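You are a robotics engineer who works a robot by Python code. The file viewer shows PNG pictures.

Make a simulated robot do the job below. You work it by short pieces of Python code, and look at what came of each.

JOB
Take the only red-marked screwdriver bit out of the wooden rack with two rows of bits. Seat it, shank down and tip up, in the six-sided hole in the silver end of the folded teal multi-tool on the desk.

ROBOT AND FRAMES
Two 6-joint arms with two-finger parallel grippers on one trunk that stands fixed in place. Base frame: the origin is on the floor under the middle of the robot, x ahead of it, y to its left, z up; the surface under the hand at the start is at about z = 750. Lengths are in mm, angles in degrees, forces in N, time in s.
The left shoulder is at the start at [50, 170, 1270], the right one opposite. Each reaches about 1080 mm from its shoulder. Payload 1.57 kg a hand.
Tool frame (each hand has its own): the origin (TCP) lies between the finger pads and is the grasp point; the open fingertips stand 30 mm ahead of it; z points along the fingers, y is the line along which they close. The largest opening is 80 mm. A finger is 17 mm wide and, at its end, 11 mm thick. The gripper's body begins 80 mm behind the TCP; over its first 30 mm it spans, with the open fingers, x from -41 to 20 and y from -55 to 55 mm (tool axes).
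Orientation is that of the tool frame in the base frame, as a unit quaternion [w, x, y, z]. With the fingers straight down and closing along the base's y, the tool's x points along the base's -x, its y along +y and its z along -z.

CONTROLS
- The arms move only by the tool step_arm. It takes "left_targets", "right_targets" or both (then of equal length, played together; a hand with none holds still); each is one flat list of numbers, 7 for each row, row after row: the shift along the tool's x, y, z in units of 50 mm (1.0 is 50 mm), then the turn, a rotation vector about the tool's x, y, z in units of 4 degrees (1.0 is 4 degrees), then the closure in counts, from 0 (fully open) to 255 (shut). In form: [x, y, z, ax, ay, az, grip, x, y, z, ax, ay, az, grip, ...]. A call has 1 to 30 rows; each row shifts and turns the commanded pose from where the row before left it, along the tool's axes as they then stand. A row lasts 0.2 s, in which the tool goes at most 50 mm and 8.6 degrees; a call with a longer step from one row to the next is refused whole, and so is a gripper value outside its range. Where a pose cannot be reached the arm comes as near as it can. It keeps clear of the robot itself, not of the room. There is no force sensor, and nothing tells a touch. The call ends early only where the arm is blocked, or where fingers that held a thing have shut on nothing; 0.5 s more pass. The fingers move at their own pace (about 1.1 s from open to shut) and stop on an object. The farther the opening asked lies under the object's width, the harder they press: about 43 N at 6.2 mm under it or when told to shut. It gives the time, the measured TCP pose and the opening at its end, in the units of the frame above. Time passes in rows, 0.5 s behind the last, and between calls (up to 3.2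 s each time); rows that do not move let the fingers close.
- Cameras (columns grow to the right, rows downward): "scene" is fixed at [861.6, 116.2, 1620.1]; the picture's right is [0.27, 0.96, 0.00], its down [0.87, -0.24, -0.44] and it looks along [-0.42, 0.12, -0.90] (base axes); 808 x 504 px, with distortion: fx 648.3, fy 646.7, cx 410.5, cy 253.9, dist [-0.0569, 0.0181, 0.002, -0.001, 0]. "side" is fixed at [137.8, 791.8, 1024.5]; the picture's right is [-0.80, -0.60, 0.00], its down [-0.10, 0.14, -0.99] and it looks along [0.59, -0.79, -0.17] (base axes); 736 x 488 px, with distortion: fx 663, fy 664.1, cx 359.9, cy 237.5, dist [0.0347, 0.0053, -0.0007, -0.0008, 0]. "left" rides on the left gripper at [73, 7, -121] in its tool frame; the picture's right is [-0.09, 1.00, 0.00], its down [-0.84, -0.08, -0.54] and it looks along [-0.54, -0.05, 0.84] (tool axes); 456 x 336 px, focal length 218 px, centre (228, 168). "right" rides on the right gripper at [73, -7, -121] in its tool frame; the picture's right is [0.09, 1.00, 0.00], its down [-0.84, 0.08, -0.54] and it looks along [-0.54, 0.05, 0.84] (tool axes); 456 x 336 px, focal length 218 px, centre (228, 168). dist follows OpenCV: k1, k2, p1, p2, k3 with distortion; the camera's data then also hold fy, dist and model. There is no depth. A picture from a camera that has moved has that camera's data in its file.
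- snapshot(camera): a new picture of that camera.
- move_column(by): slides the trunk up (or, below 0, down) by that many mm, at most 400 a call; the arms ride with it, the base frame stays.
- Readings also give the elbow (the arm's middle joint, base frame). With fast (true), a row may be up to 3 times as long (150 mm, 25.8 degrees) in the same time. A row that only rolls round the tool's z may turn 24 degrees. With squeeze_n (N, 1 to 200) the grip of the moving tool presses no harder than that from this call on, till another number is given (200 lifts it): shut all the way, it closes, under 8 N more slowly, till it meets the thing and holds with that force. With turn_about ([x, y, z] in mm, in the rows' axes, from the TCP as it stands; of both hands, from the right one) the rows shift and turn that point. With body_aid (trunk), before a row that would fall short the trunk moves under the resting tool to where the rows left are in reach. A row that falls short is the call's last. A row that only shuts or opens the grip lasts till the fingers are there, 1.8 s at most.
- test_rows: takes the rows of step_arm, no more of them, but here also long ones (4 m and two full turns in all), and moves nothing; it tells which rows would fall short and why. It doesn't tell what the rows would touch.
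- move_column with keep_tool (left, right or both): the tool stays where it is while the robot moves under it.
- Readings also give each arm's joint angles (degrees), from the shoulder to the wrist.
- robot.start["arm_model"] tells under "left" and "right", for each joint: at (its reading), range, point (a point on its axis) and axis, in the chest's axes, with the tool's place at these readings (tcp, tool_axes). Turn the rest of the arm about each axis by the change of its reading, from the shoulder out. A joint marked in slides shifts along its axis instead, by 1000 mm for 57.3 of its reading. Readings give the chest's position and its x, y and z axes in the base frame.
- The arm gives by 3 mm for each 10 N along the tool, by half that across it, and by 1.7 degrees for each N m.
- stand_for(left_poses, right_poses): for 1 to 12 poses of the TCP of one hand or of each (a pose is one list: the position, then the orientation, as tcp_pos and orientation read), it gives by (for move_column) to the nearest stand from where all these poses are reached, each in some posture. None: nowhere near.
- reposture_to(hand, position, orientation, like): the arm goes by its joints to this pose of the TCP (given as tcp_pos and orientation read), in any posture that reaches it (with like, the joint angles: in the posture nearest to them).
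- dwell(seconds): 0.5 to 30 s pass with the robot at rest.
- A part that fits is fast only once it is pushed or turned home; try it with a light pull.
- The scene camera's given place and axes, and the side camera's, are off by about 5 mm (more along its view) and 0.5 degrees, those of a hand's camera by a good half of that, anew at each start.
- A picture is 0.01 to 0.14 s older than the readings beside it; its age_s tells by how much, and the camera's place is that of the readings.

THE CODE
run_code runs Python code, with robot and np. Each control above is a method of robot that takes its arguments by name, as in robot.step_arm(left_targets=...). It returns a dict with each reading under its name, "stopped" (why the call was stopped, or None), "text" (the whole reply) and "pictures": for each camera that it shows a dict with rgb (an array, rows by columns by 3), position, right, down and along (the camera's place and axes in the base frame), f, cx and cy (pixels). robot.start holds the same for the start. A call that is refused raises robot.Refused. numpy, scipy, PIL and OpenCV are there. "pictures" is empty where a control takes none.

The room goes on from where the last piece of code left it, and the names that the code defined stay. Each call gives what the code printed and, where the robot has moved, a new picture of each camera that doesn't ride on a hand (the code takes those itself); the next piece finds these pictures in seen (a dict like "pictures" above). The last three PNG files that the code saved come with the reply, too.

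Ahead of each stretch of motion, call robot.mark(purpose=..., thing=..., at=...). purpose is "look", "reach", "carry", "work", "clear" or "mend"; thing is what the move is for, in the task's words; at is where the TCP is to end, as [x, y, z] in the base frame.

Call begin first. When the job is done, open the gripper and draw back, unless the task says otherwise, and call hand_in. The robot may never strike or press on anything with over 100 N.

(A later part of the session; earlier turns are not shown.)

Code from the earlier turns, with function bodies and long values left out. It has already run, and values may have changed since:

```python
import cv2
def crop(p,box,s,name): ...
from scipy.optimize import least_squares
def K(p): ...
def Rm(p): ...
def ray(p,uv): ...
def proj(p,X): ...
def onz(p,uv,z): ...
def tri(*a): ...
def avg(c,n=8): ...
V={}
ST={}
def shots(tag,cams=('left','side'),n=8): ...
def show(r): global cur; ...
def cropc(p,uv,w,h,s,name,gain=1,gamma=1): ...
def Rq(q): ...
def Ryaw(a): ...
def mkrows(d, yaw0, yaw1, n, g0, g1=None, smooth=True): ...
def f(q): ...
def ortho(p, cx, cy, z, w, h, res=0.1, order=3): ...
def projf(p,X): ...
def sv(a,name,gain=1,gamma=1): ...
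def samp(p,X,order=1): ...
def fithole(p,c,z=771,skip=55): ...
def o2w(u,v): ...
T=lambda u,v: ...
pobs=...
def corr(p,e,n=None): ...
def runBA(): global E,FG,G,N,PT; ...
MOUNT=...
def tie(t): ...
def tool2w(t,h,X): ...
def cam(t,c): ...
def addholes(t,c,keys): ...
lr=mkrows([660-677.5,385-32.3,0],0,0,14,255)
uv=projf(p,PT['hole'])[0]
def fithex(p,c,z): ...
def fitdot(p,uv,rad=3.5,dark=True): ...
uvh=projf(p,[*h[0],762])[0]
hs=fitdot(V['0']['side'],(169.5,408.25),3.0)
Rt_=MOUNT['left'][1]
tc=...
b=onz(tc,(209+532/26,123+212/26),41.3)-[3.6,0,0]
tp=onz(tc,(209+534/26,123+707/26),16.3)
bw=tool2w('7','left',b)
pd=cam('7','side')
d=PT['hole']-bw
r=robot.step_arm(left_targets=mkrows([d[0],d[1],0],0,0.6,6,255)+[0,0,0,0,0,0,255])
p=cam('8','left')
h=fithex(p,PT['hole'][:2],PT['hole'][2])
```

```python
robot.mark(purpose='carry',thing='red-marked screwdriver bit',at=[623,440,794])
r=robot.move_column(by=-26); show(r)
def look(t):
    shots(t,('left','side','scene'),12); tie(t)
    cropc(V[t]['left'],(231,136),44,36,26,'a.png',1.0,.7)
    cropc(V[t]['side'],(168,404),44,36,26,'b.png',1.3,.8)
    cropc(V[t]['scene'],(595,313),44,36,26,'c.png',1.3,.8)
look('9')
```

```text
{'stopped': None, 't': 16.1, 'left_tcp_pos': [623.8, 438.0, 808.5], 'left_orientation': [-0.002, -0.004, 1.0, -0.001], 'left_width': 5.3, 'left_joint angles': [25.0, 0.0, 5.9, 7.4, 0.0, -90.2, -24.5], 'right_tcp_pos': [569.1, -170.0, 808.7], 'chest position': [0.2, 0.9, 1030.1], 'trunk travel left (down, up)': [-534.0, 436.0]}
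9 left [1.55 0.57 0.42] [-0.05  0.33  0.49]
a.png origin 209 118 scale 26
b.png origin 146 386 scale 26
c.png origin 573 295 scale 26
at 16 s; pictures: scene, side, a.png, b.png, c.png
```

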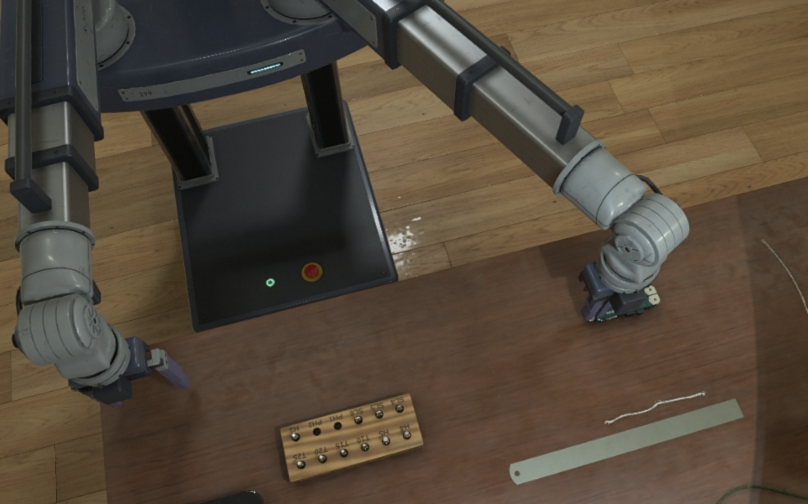

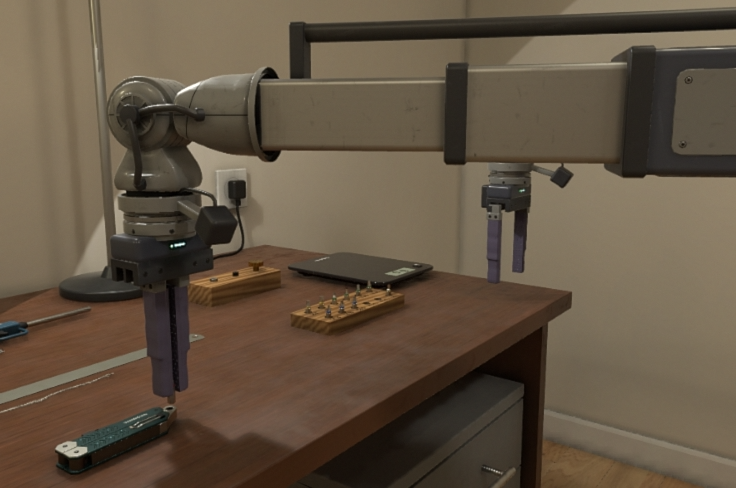

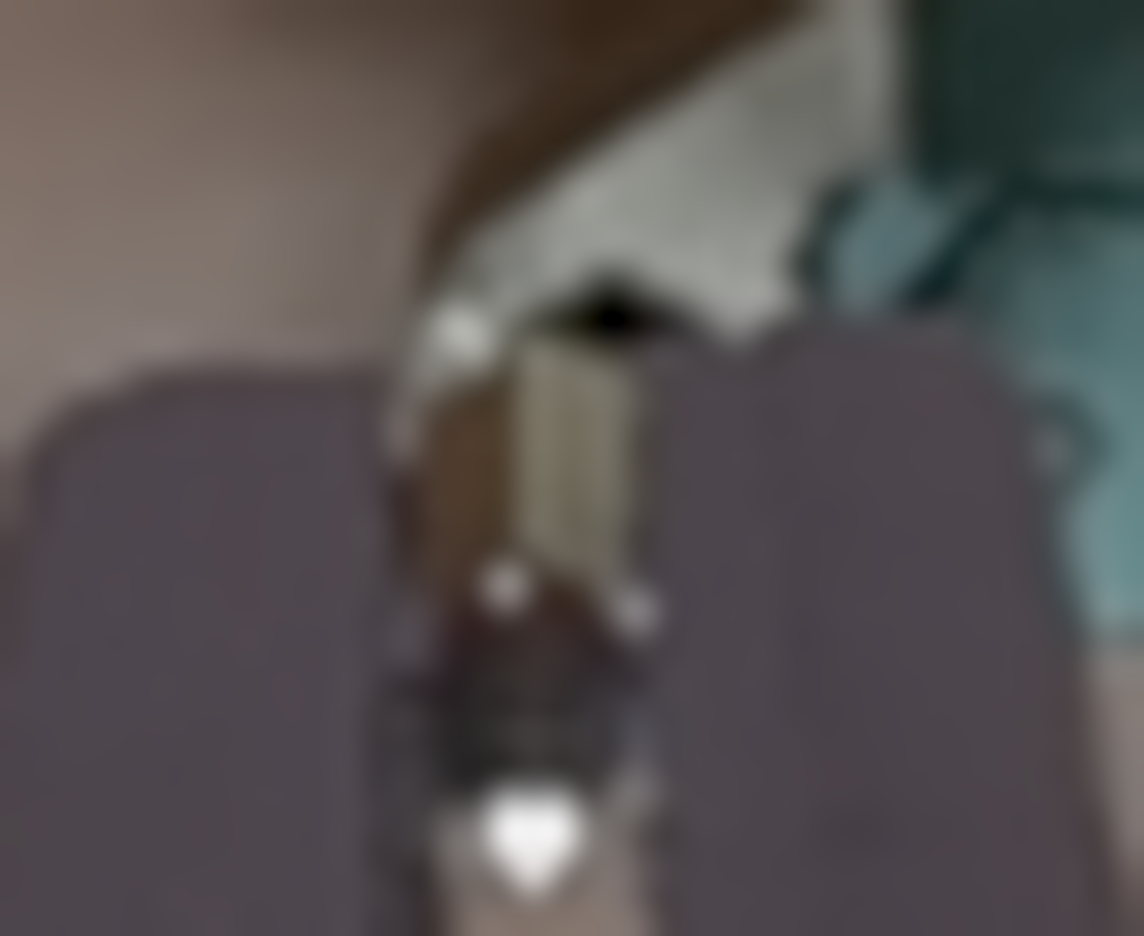

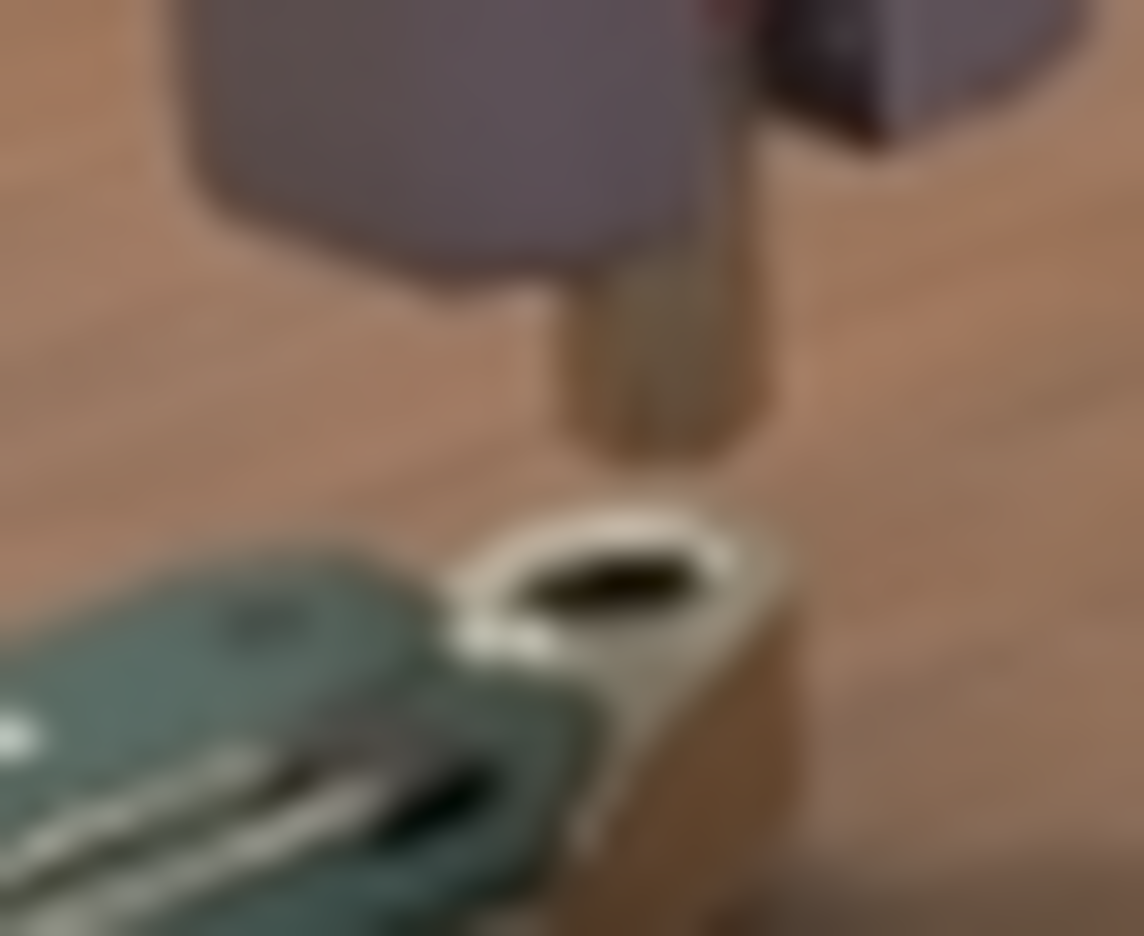

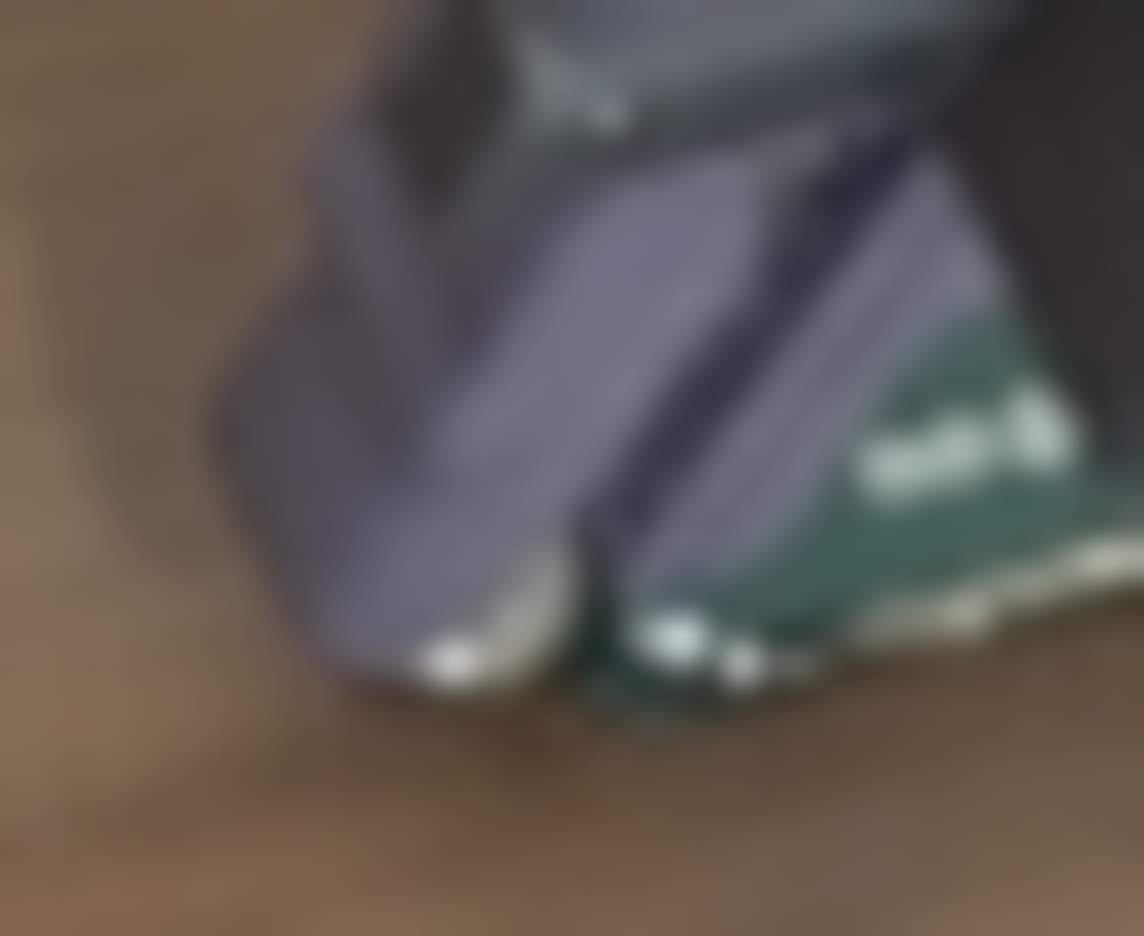

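```python
def offs(hc,bc,bs,hs=(612,584)):
    o=np.array([209,118]); Rt=ST['9']['left_R']; bn=b+[3.6,0,0]
    def f(d):
        r1=(projf(tc,bn+Rt.inv().apply(d))[0]-projf(tc,bn)[0])*26-(np.array(hc)-bc)
        r2=(projf(pd,PT['hole'])[0]-projf(pd,PT['hole']-d)[0])*26-(np.array(hs)-bs)
        return np.r_[r1,r2]/[4,7,4,7]
    s=least_squares(f,[0,0,-5]); return s.x,s.fun
print(offs((610,270),(530,342),(664,432)))
for t in '89':
    p=cam(t,'left')
    for n in ['sA','sB']:
        uv=fitdot(p,projf(p,PT[n]+[0,1.5,0])[0],3.5); print(t,n,onz(p,uv,PT[n][2])-PT[n]+PT['hole']-tool2w(t,'left',b))
# side view edges of the bit against the empty background
for t,rows in [('8',range(370,376)),('9',range(397,403))]:
    A=V[t]['side']['fl']
    for v in rows: print(t,v,A[v,164:179,0].round().astype(int))
print(projf(pd,[PT['hole']+[0,0,z] for z in (0,8,34)]))
print(V['9']['side']['fl'][405:412,163:177].mean(2).round().astype(int))
```

```text
(array([-0.09,  2.51, -4.79]), array([0.13, 0.19, 0.19, 0.08]))
8 sA [ -0.39   3.09 -31.17]
8 sB [ -0.23   3.01 -31.17]
9 sA [ 0.51  3.91 -7.17]
9 sB [ 1.02  3.9  -7.17]
8 370 [110 108  87  61  58  63  64  64  67  70  91 108 109 109 107]
8 371 [111 109  88  65  62  66  66  66  70  72  90 107 106 106 105]
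8 372 [110 110  92  67  64  71  70  70  73  74  88 103 105 106 107]
8 373 [111 111  94  68  66  73  74  73  75  75  88 104 106 107 108]
8 374 [111 109  93  69  66  76  77  76  79  77  90 105 107 107 108]
8 375 [109 107  95  74  70  80  80  80  83  87  99 106 108 109 111]
9 397 [ 84  94  99  76  57  58  63  62  63  65  66  86 106 107 106]
9 398 [106 107 106  83  65  62  63  62  61  63  67  84 104 107 108]
9 399 [108 108 108  84  67  64  63  61  61  62  68  85 108 111 112]
9 400 [109 110 109  86  68  65  60  60  60  61  68  85 111 113 111]
9 401 [110 110 108  88  70  65  57  59  60  61  68  85 110 110 109]
9 402 [108 106 103  89  74  66  57  58  58  61  75  97 108 108 105]
[[169.53 408.4 ]
 [169.14 400.17]
 [167.83 373.19]]
[[ 79  78  80  85  89  96 101 102  99  92  80  77  74  73]
 [ 79  83  98 112 118 121 126 124 117 108  96  85  79  73]
 [ 87 105 118 107  88  67  49  45  44  67 111  92  84  76]
 [102 117 100  54  26  14   5   5   9  36  80  88  81  70]
 [ 85 114  90  62  36  29  30  36  44  67  85  84  65  58]
 [ 90 129 122 127  92  73  68  72  77  84  84  67  47  53]
 [ 56  78  78  91  86  80  76  74  73  75  66  47  41  55]]
at 16 s; pictures: none, as the robot has not moved
```

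```python
robot.mark(purpose='carry',thing='red-marked screwdriver bit',at=[623,440,794])
r=robot.step_arm(left_targets=mkrows([-0.1,2.0,0],0.6,0.6,1,255)+[0,0,0,0,0,0,255]); show(r)
look('10')
def prs(t,rows):
    A=V[t]['side']['fl']
    for v in rows: print(t,v,A[v,163:178,0].round().astype(int))
prs('10',range(397,404))
```

```text
{'stopped': None, 't': 16.6, 'left_tcp_pos': [622.4, 439.1, 808.0], 'left_orientation': [-0.002, -0.004, 1.0, -0.001], 'left_width': 5.3, 'left_joint angles': [25.2, 0.0, 5.9, 7.4, 0.0, -90.2, -24.6], 'right_tcp_pos': [569.5, -169.9, 808.6], 'chest position': [0.2, 0.9, 1030.1], 'trunk travel left (down, up)': [-534.0, 436.0]}
10 left [ 0.38 -0.47  0.12] [-0.03  0.25  0.49]
a.png origin 209 118 scale 26
b.png origin 146 386 scale 26
c.png origin 573 295 scale 26
10 397 [ 66  75  78  67  53  50  50  51  51  55  66  94 108 109 107]
10 398 [103 103  99  78  58  52  52  52  53  57  66  92 105 106 107]
10 399 [108 106 103  83  62  56  54  54  53  58  68  92 107 109 110]
10 400 [108 108 104  84  63  58  56  55  55  59  69  93 112 114 113]
10 401 [109 109 105  84  64  60  56  56  56  59  69  93 112 113 111]
10 402 [108 105 102  82  64  62  57  56  56  59  72  95 109 110 109]
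10 403 [103 100 100  88  72  65  57  56  60  68  90 106 108 106 105]
at 17 s; pictures: scene, side, a.png, b.png, c.png
```

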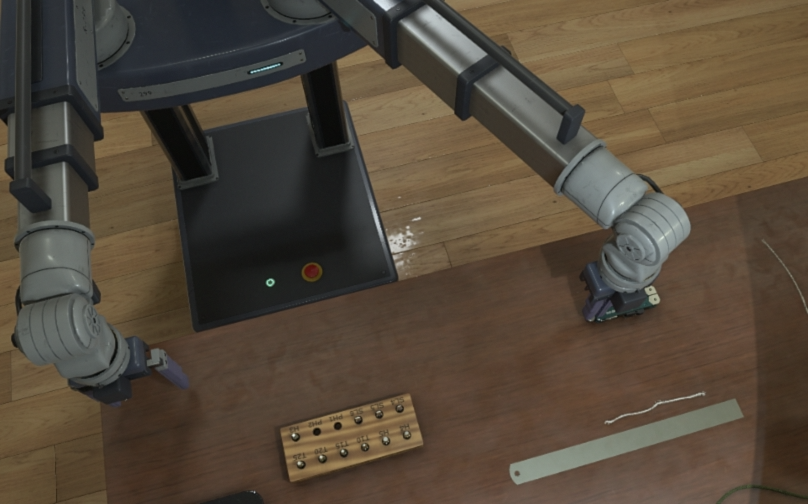

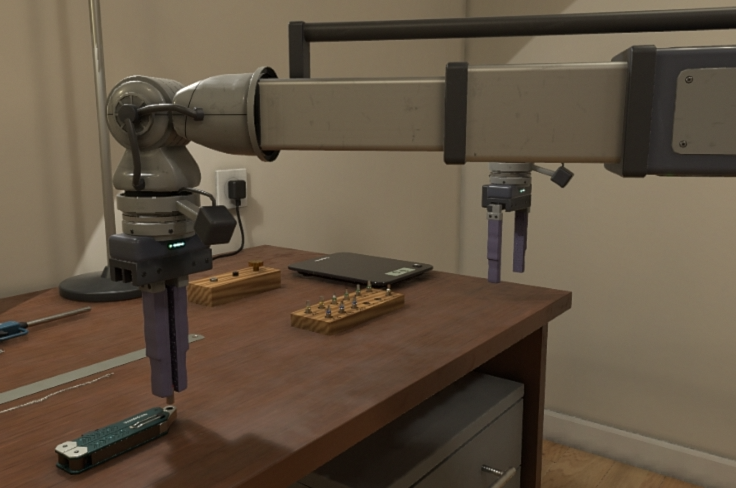

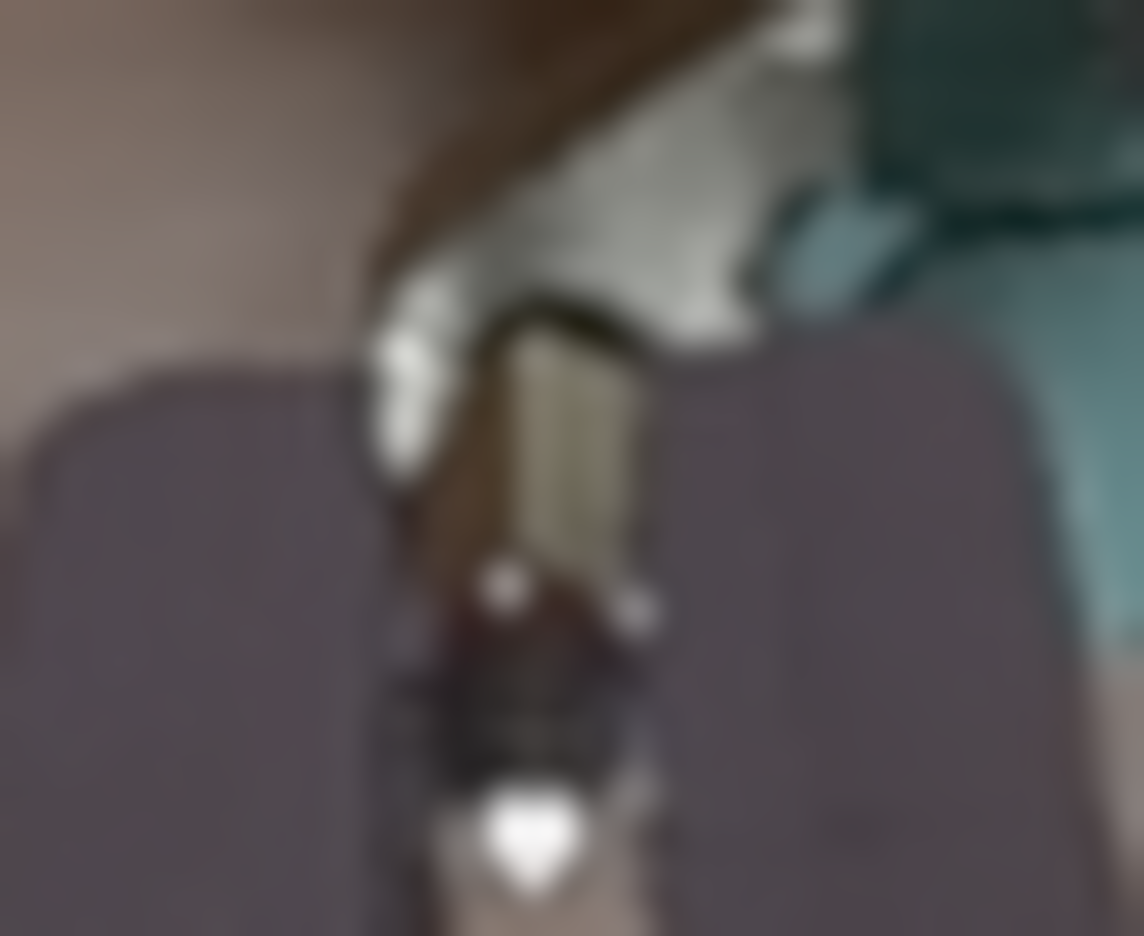

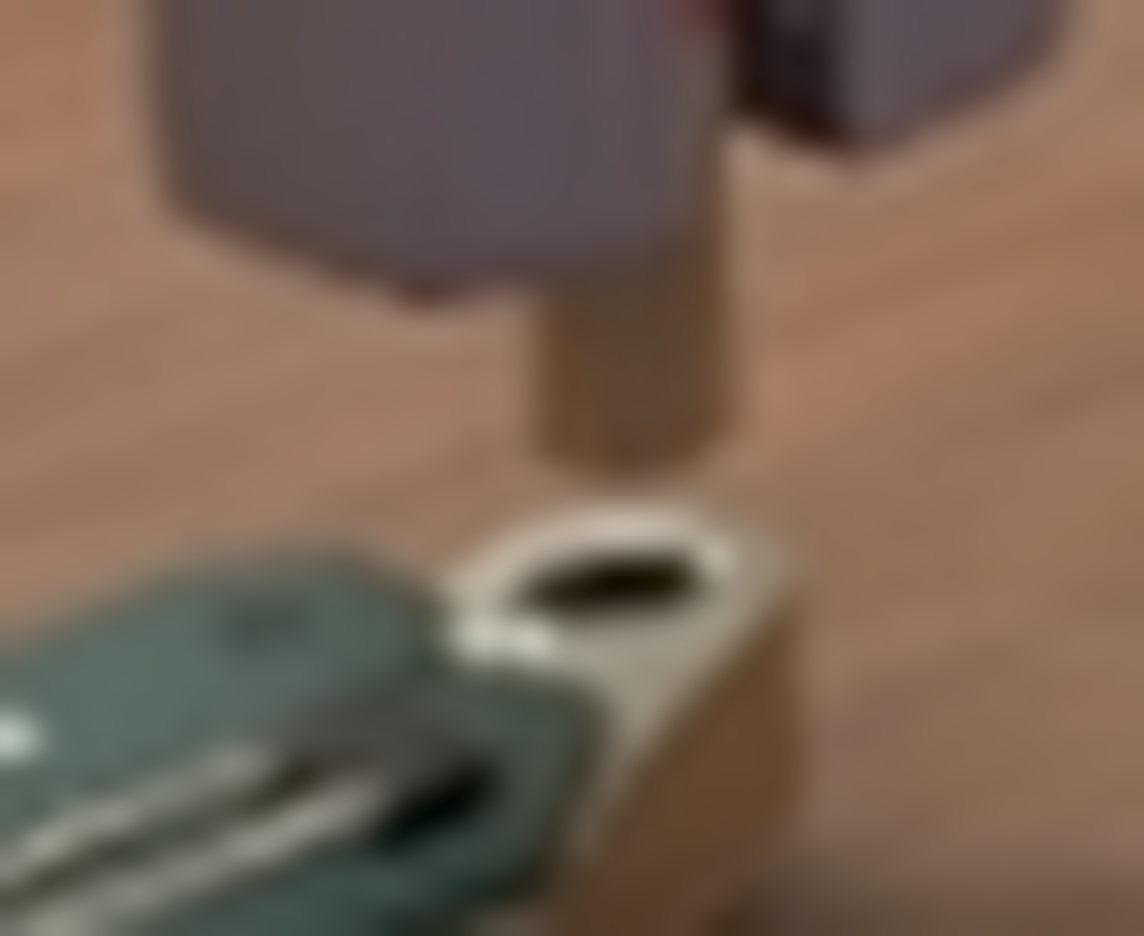

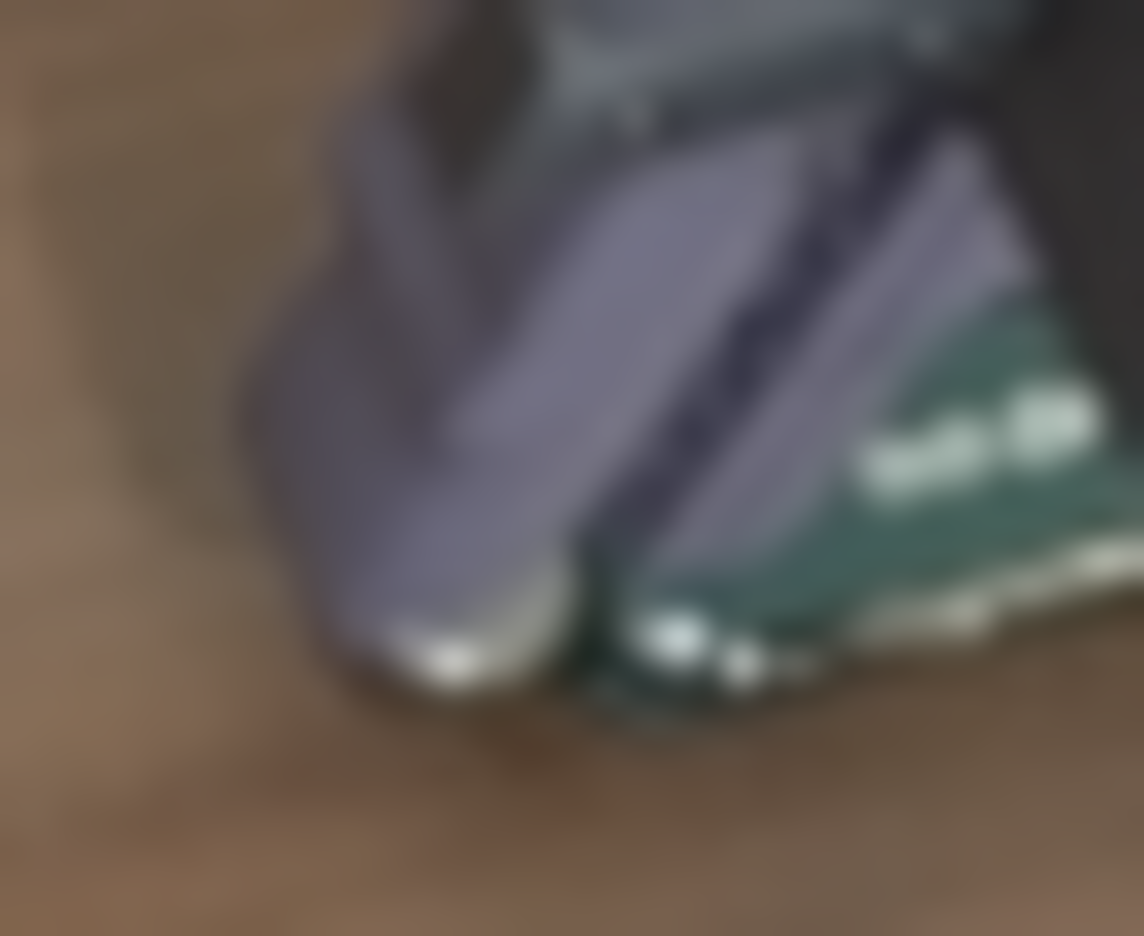

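```python
print(offs((560,295),(530,342),(633,440)))
# image shift of the multi-tool between the two hand pictures, in the tool frame
def toolcam(t):
    q=dict(tc); q['fl']=V[t]['left']['fl']; return q
for t in ['9','10']:
    q=toolcam(t); p=cam(t,'left')
    for n in ['sA','sB']:
        uv=fitdot(p,projf(p,PT[n]+[0,1.5,0])[0],3.5); print(t,n,onz(q,uv,41.3+5-3.7))
ims=[]
for t,z in [('8',46.3+26),('9',46.3),('10',46.3)]:
    a=ortho(toolcam(t),b[0]+3,b[1]+5,z,32,30,0.05)[::-1].copy()
    a=255*np.clip(a/255,0,1)**.7
    pts=[((3.67*np.sin(k)-5+16)/.05,(15+3-3.67*np.cos(k))/.05) for k in np.radians(np.arange(0,360,60))]
    cv2.polylines(a,[np.int32(pts)],True,(255,0,0),1)
    for k in range(0,640,40):
        a[::8,k]=(0,255,255); a[min(k,599),::8]=(0,255,255)
    ims.append(a)
sv(np.hstack(ims),'a.png')
```

```text
(array([ 0.55,  0.86, -5.15]), array([-0.45, -0.66, -0.64, -0.27]))
9 sA [ 13.36 101.38  42.6 ]
9 sB [ -3.02 101.59  42.6 ]
10 sA [12.9  99.72 42.6 ]
10 sB [-3.31 99.83 42.6 ]
at 17 s; pictures: a.png
```

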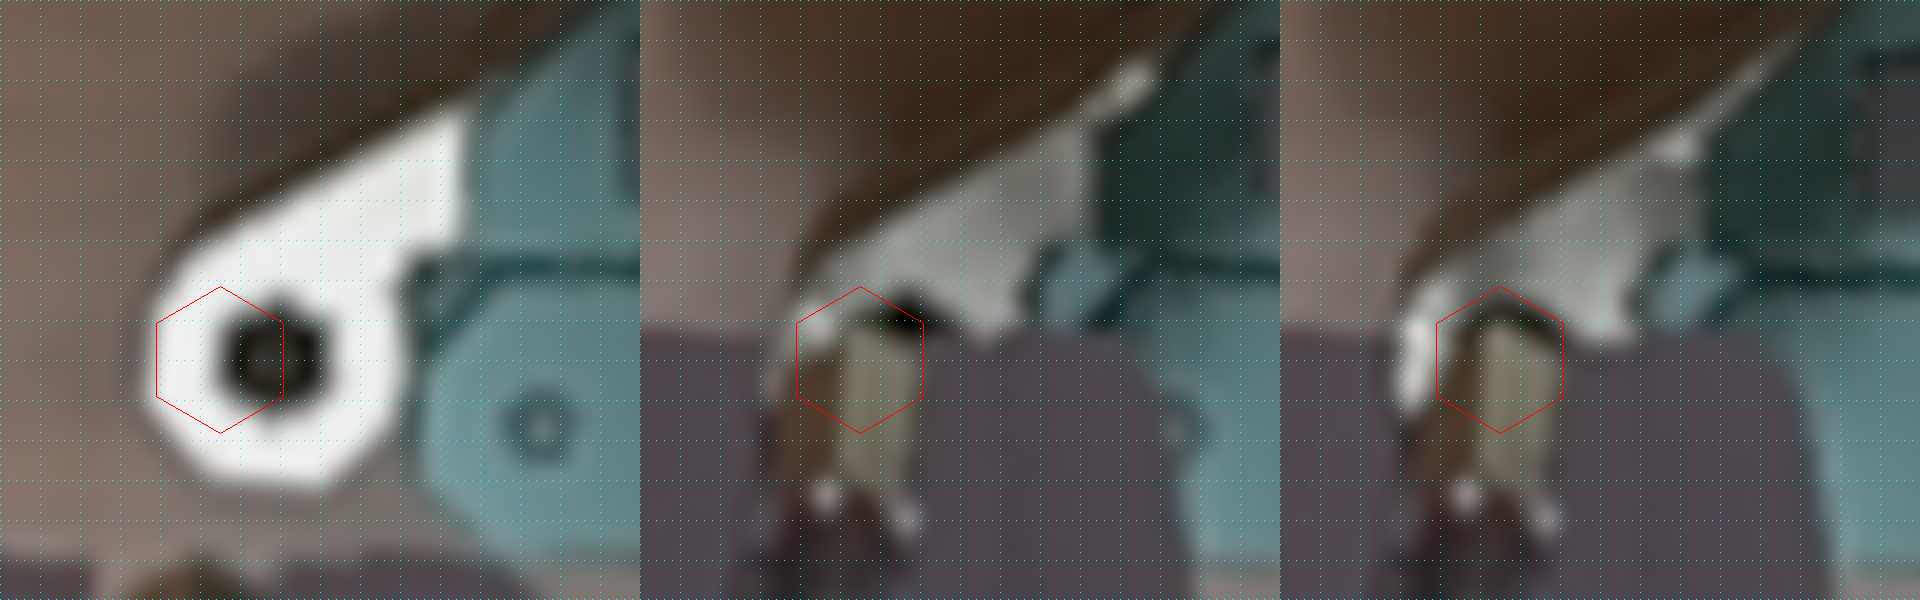

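```python
robot.mark(purpose='carry',thing='red-marked screwdriver bit',at=[623,440,794])
r=robot.step_arm(left_targets=mkrows([0.35,0.85,0],0.6,0.6,1,255)+[0,0,0,0,0,0,255]); show(r)
look('11'); prs('11',range(397,404))
def screws(t,z):
    q=toolcam(t); p=cam(t,'left')
    for n in ['sA','sB']:
        uv=fitdot(p,projf(p,PT[n]+[0,1.,0])[0],3.5); print(t,n,uv,onz(q,uv,z))
screws('11',42.6)
```

```text
{'stopped': None, 't': 17.2, 'left_tcp_pos': [623.5, 440.6, 807.9], 'left_orientation': [-0.002, -0.004, 1.0, -0.001], 'left_width': 5.3, 'left_joint angles': [25.3, 0.0, 6.0, 7.5, 0.0, -90.2, -24.8], 'right_tcp_pos': [569.5, -169.8, 808.6], 'chest position': [0.2, 0.9, 1030.1], 'trunk travel left (down, up)': [-534.0, 436.0]}
11 left [1.28 0.01 0.92] [-0.04  0.25  0.54]
a.png origin 209 118 scale 26
b.png origin 146 386 scale 26
c.png origin 573 295 scale 26
11 397 [ 56  50  45  47  49  48  49  54  67  92 107 108 108 108 108]
11 398 [ 99  71  53  52  52  50  50  55  67  92 107 106 106 106 107]
11 399 [106  78  59  56  54  52  51  55  66  89 105 106 107 109 110]
11 400 [108  83  61  57  55  53  53  56  67  90 108 111 113 113 113]
11 401 [109  87  62  58  55  53  53  56  68  92 111 114 113 112 112]
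11 402 [109  86  62  58  55  52  53  57  70  94 111 111 110 110 109]
11 403 [104  86  62  57  54  52  52  58  77 100 109 110 108 106 105]
11 sA [360.32 106.76] [13.54 98.02 42.6 ]
11 sB [355.61 127.44] [-2.74 98.26 42.6 ]
at 17 s; pictures: scene, side, a.png, b.png, c.png
```

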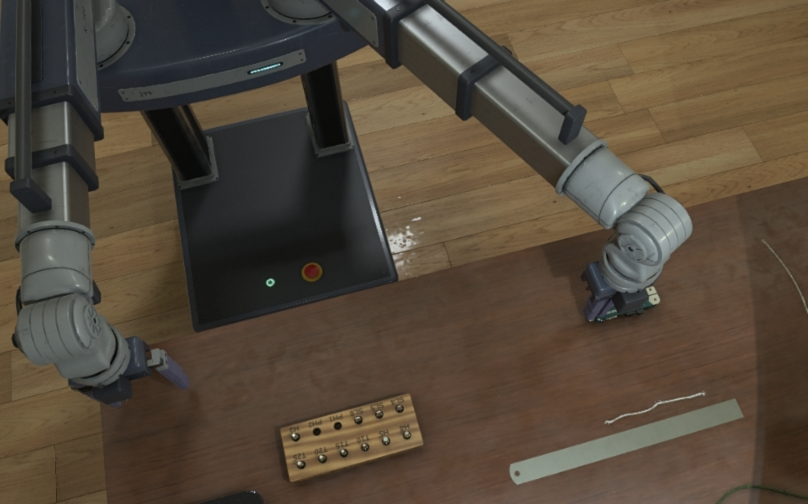

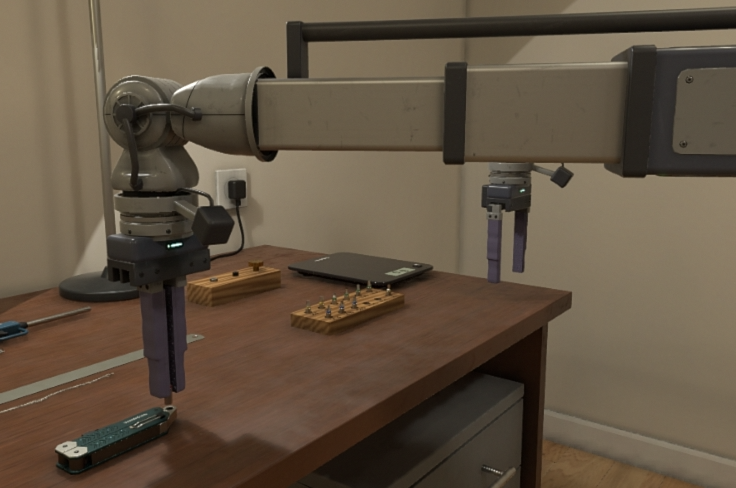

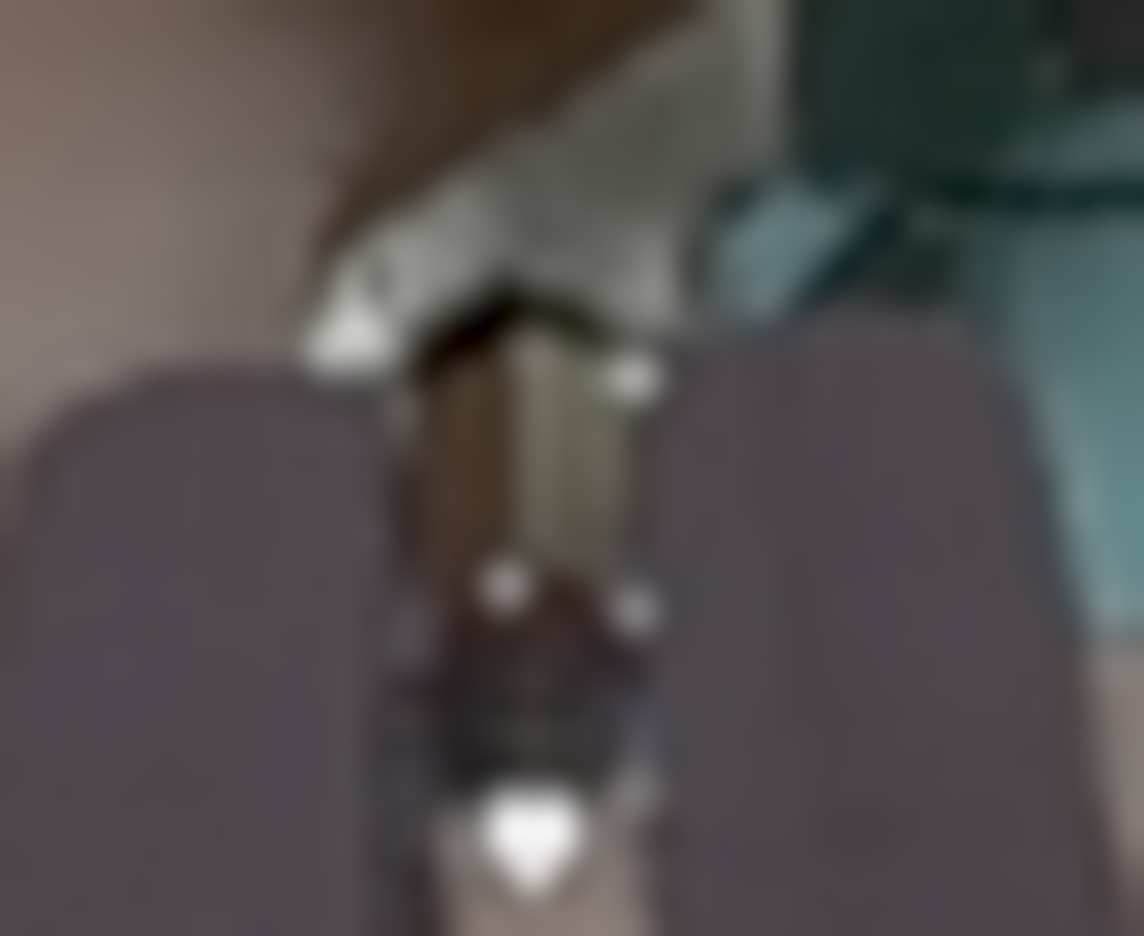

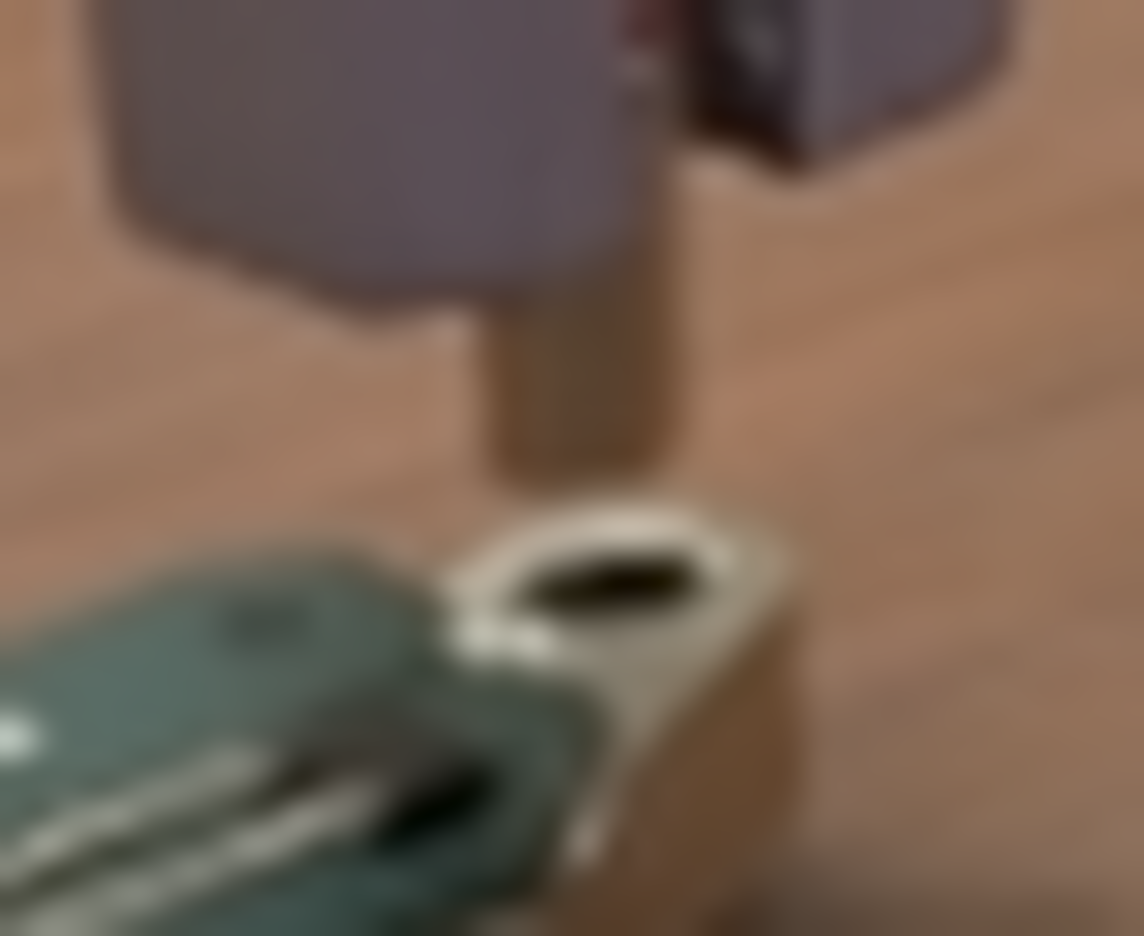

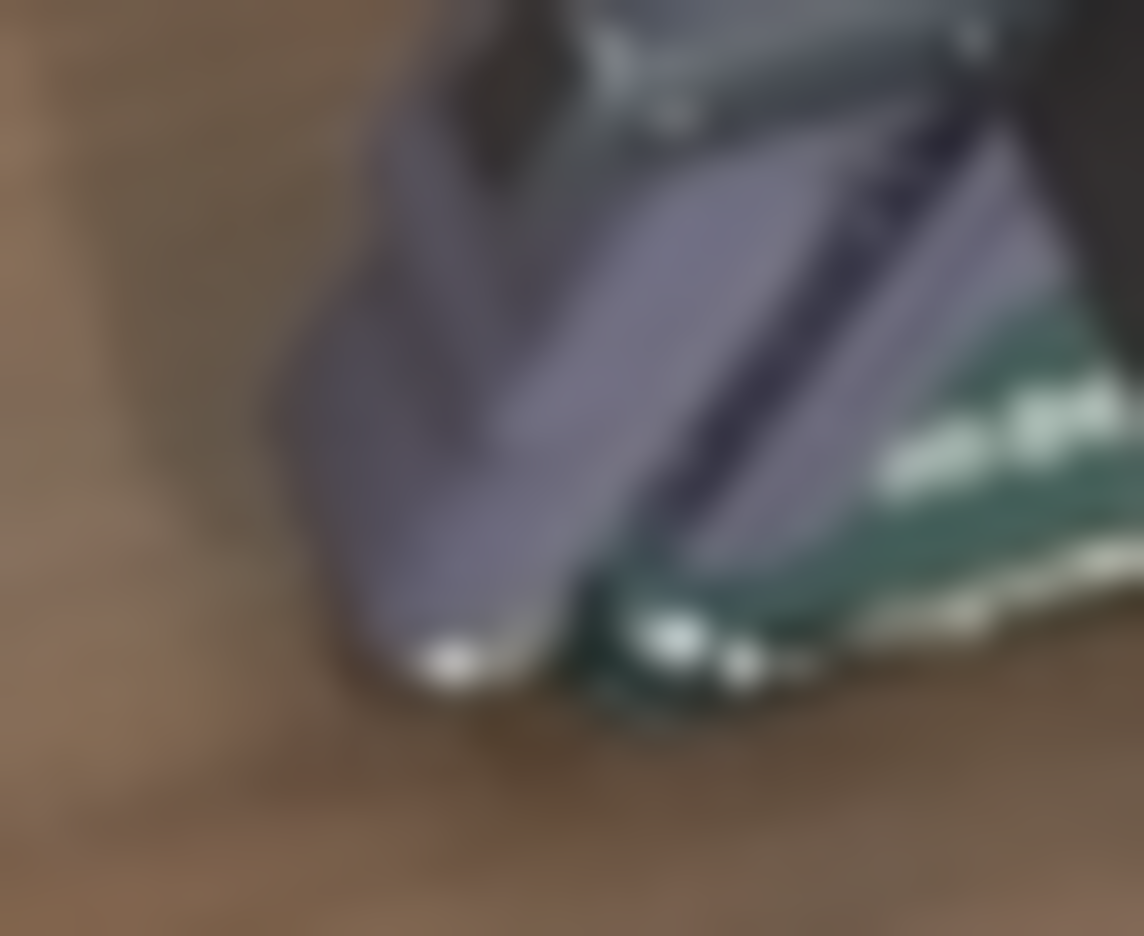

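```python
robot.mark(purpose='carry',thing='red-marked screwdriver bit',at=[623,440,794])
r=robot.step_arm(left_targets=mkrows([-0.2,-0.55,0],0.6,0.6,1,255)); show(r)
look('12'); prs('12',range(397,404)); screws('12',42.6)
```

```text
{'stopped': None, 't': 17.6, 'left_tcp_pos': [623.4, 439.6, 807.9], 'left_orientation': [-0.002, -0.004, 1.0, -0.001], 'left_width': 5.3, 'left_joint angles': [25.2, 0.0, 5.9, 7.5, 0.0, -90.2, -24.7], 'right_tcp_pos': [569.5, -169.8, 808.6], 'chest position': [0.2, 0.9, 1030.1], 'trunk travel left (down, up)': [-534.0, 436.0]}
12 left [ 1.87 -0.1   0.43] [-0.07  0.34  0.43]
a.png origin 209 118 scale 26
b.png origin 146 386 scale 26
c.png origin 573 295 scale 26
12 397 [ 64  65  48  45  48  49  49  51  58  78 103 108 108 108 108]
12 398 [103  94  61  53  52  51  51  52  59  80 104 106 106 106 107]
12 399 [108  98  65  57  55  52  52  54  60  78 102 106 108 109 111]
12 400 [109 100  66  59  57  54  53  54  61  76 103 111 113 114 113]
12 401 [110 105  68  60  57  55  54  55  62  80 108 114 114 112 111]
12 402 [110 104  69  60  57  55  54  55  63  83 107 112 110 110 109]
12 403 [104  99  72  62  57  55  55  56  69  93 108 110 108 106 104]
12 sA [361.22 106.49] [13.69 98.63 42.6 ]
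12 sB [356.4 127.2] [-2.59 98.82 42.6 ]
at 18 s; pictures: scene, side, a.png, b.png, c.png
```

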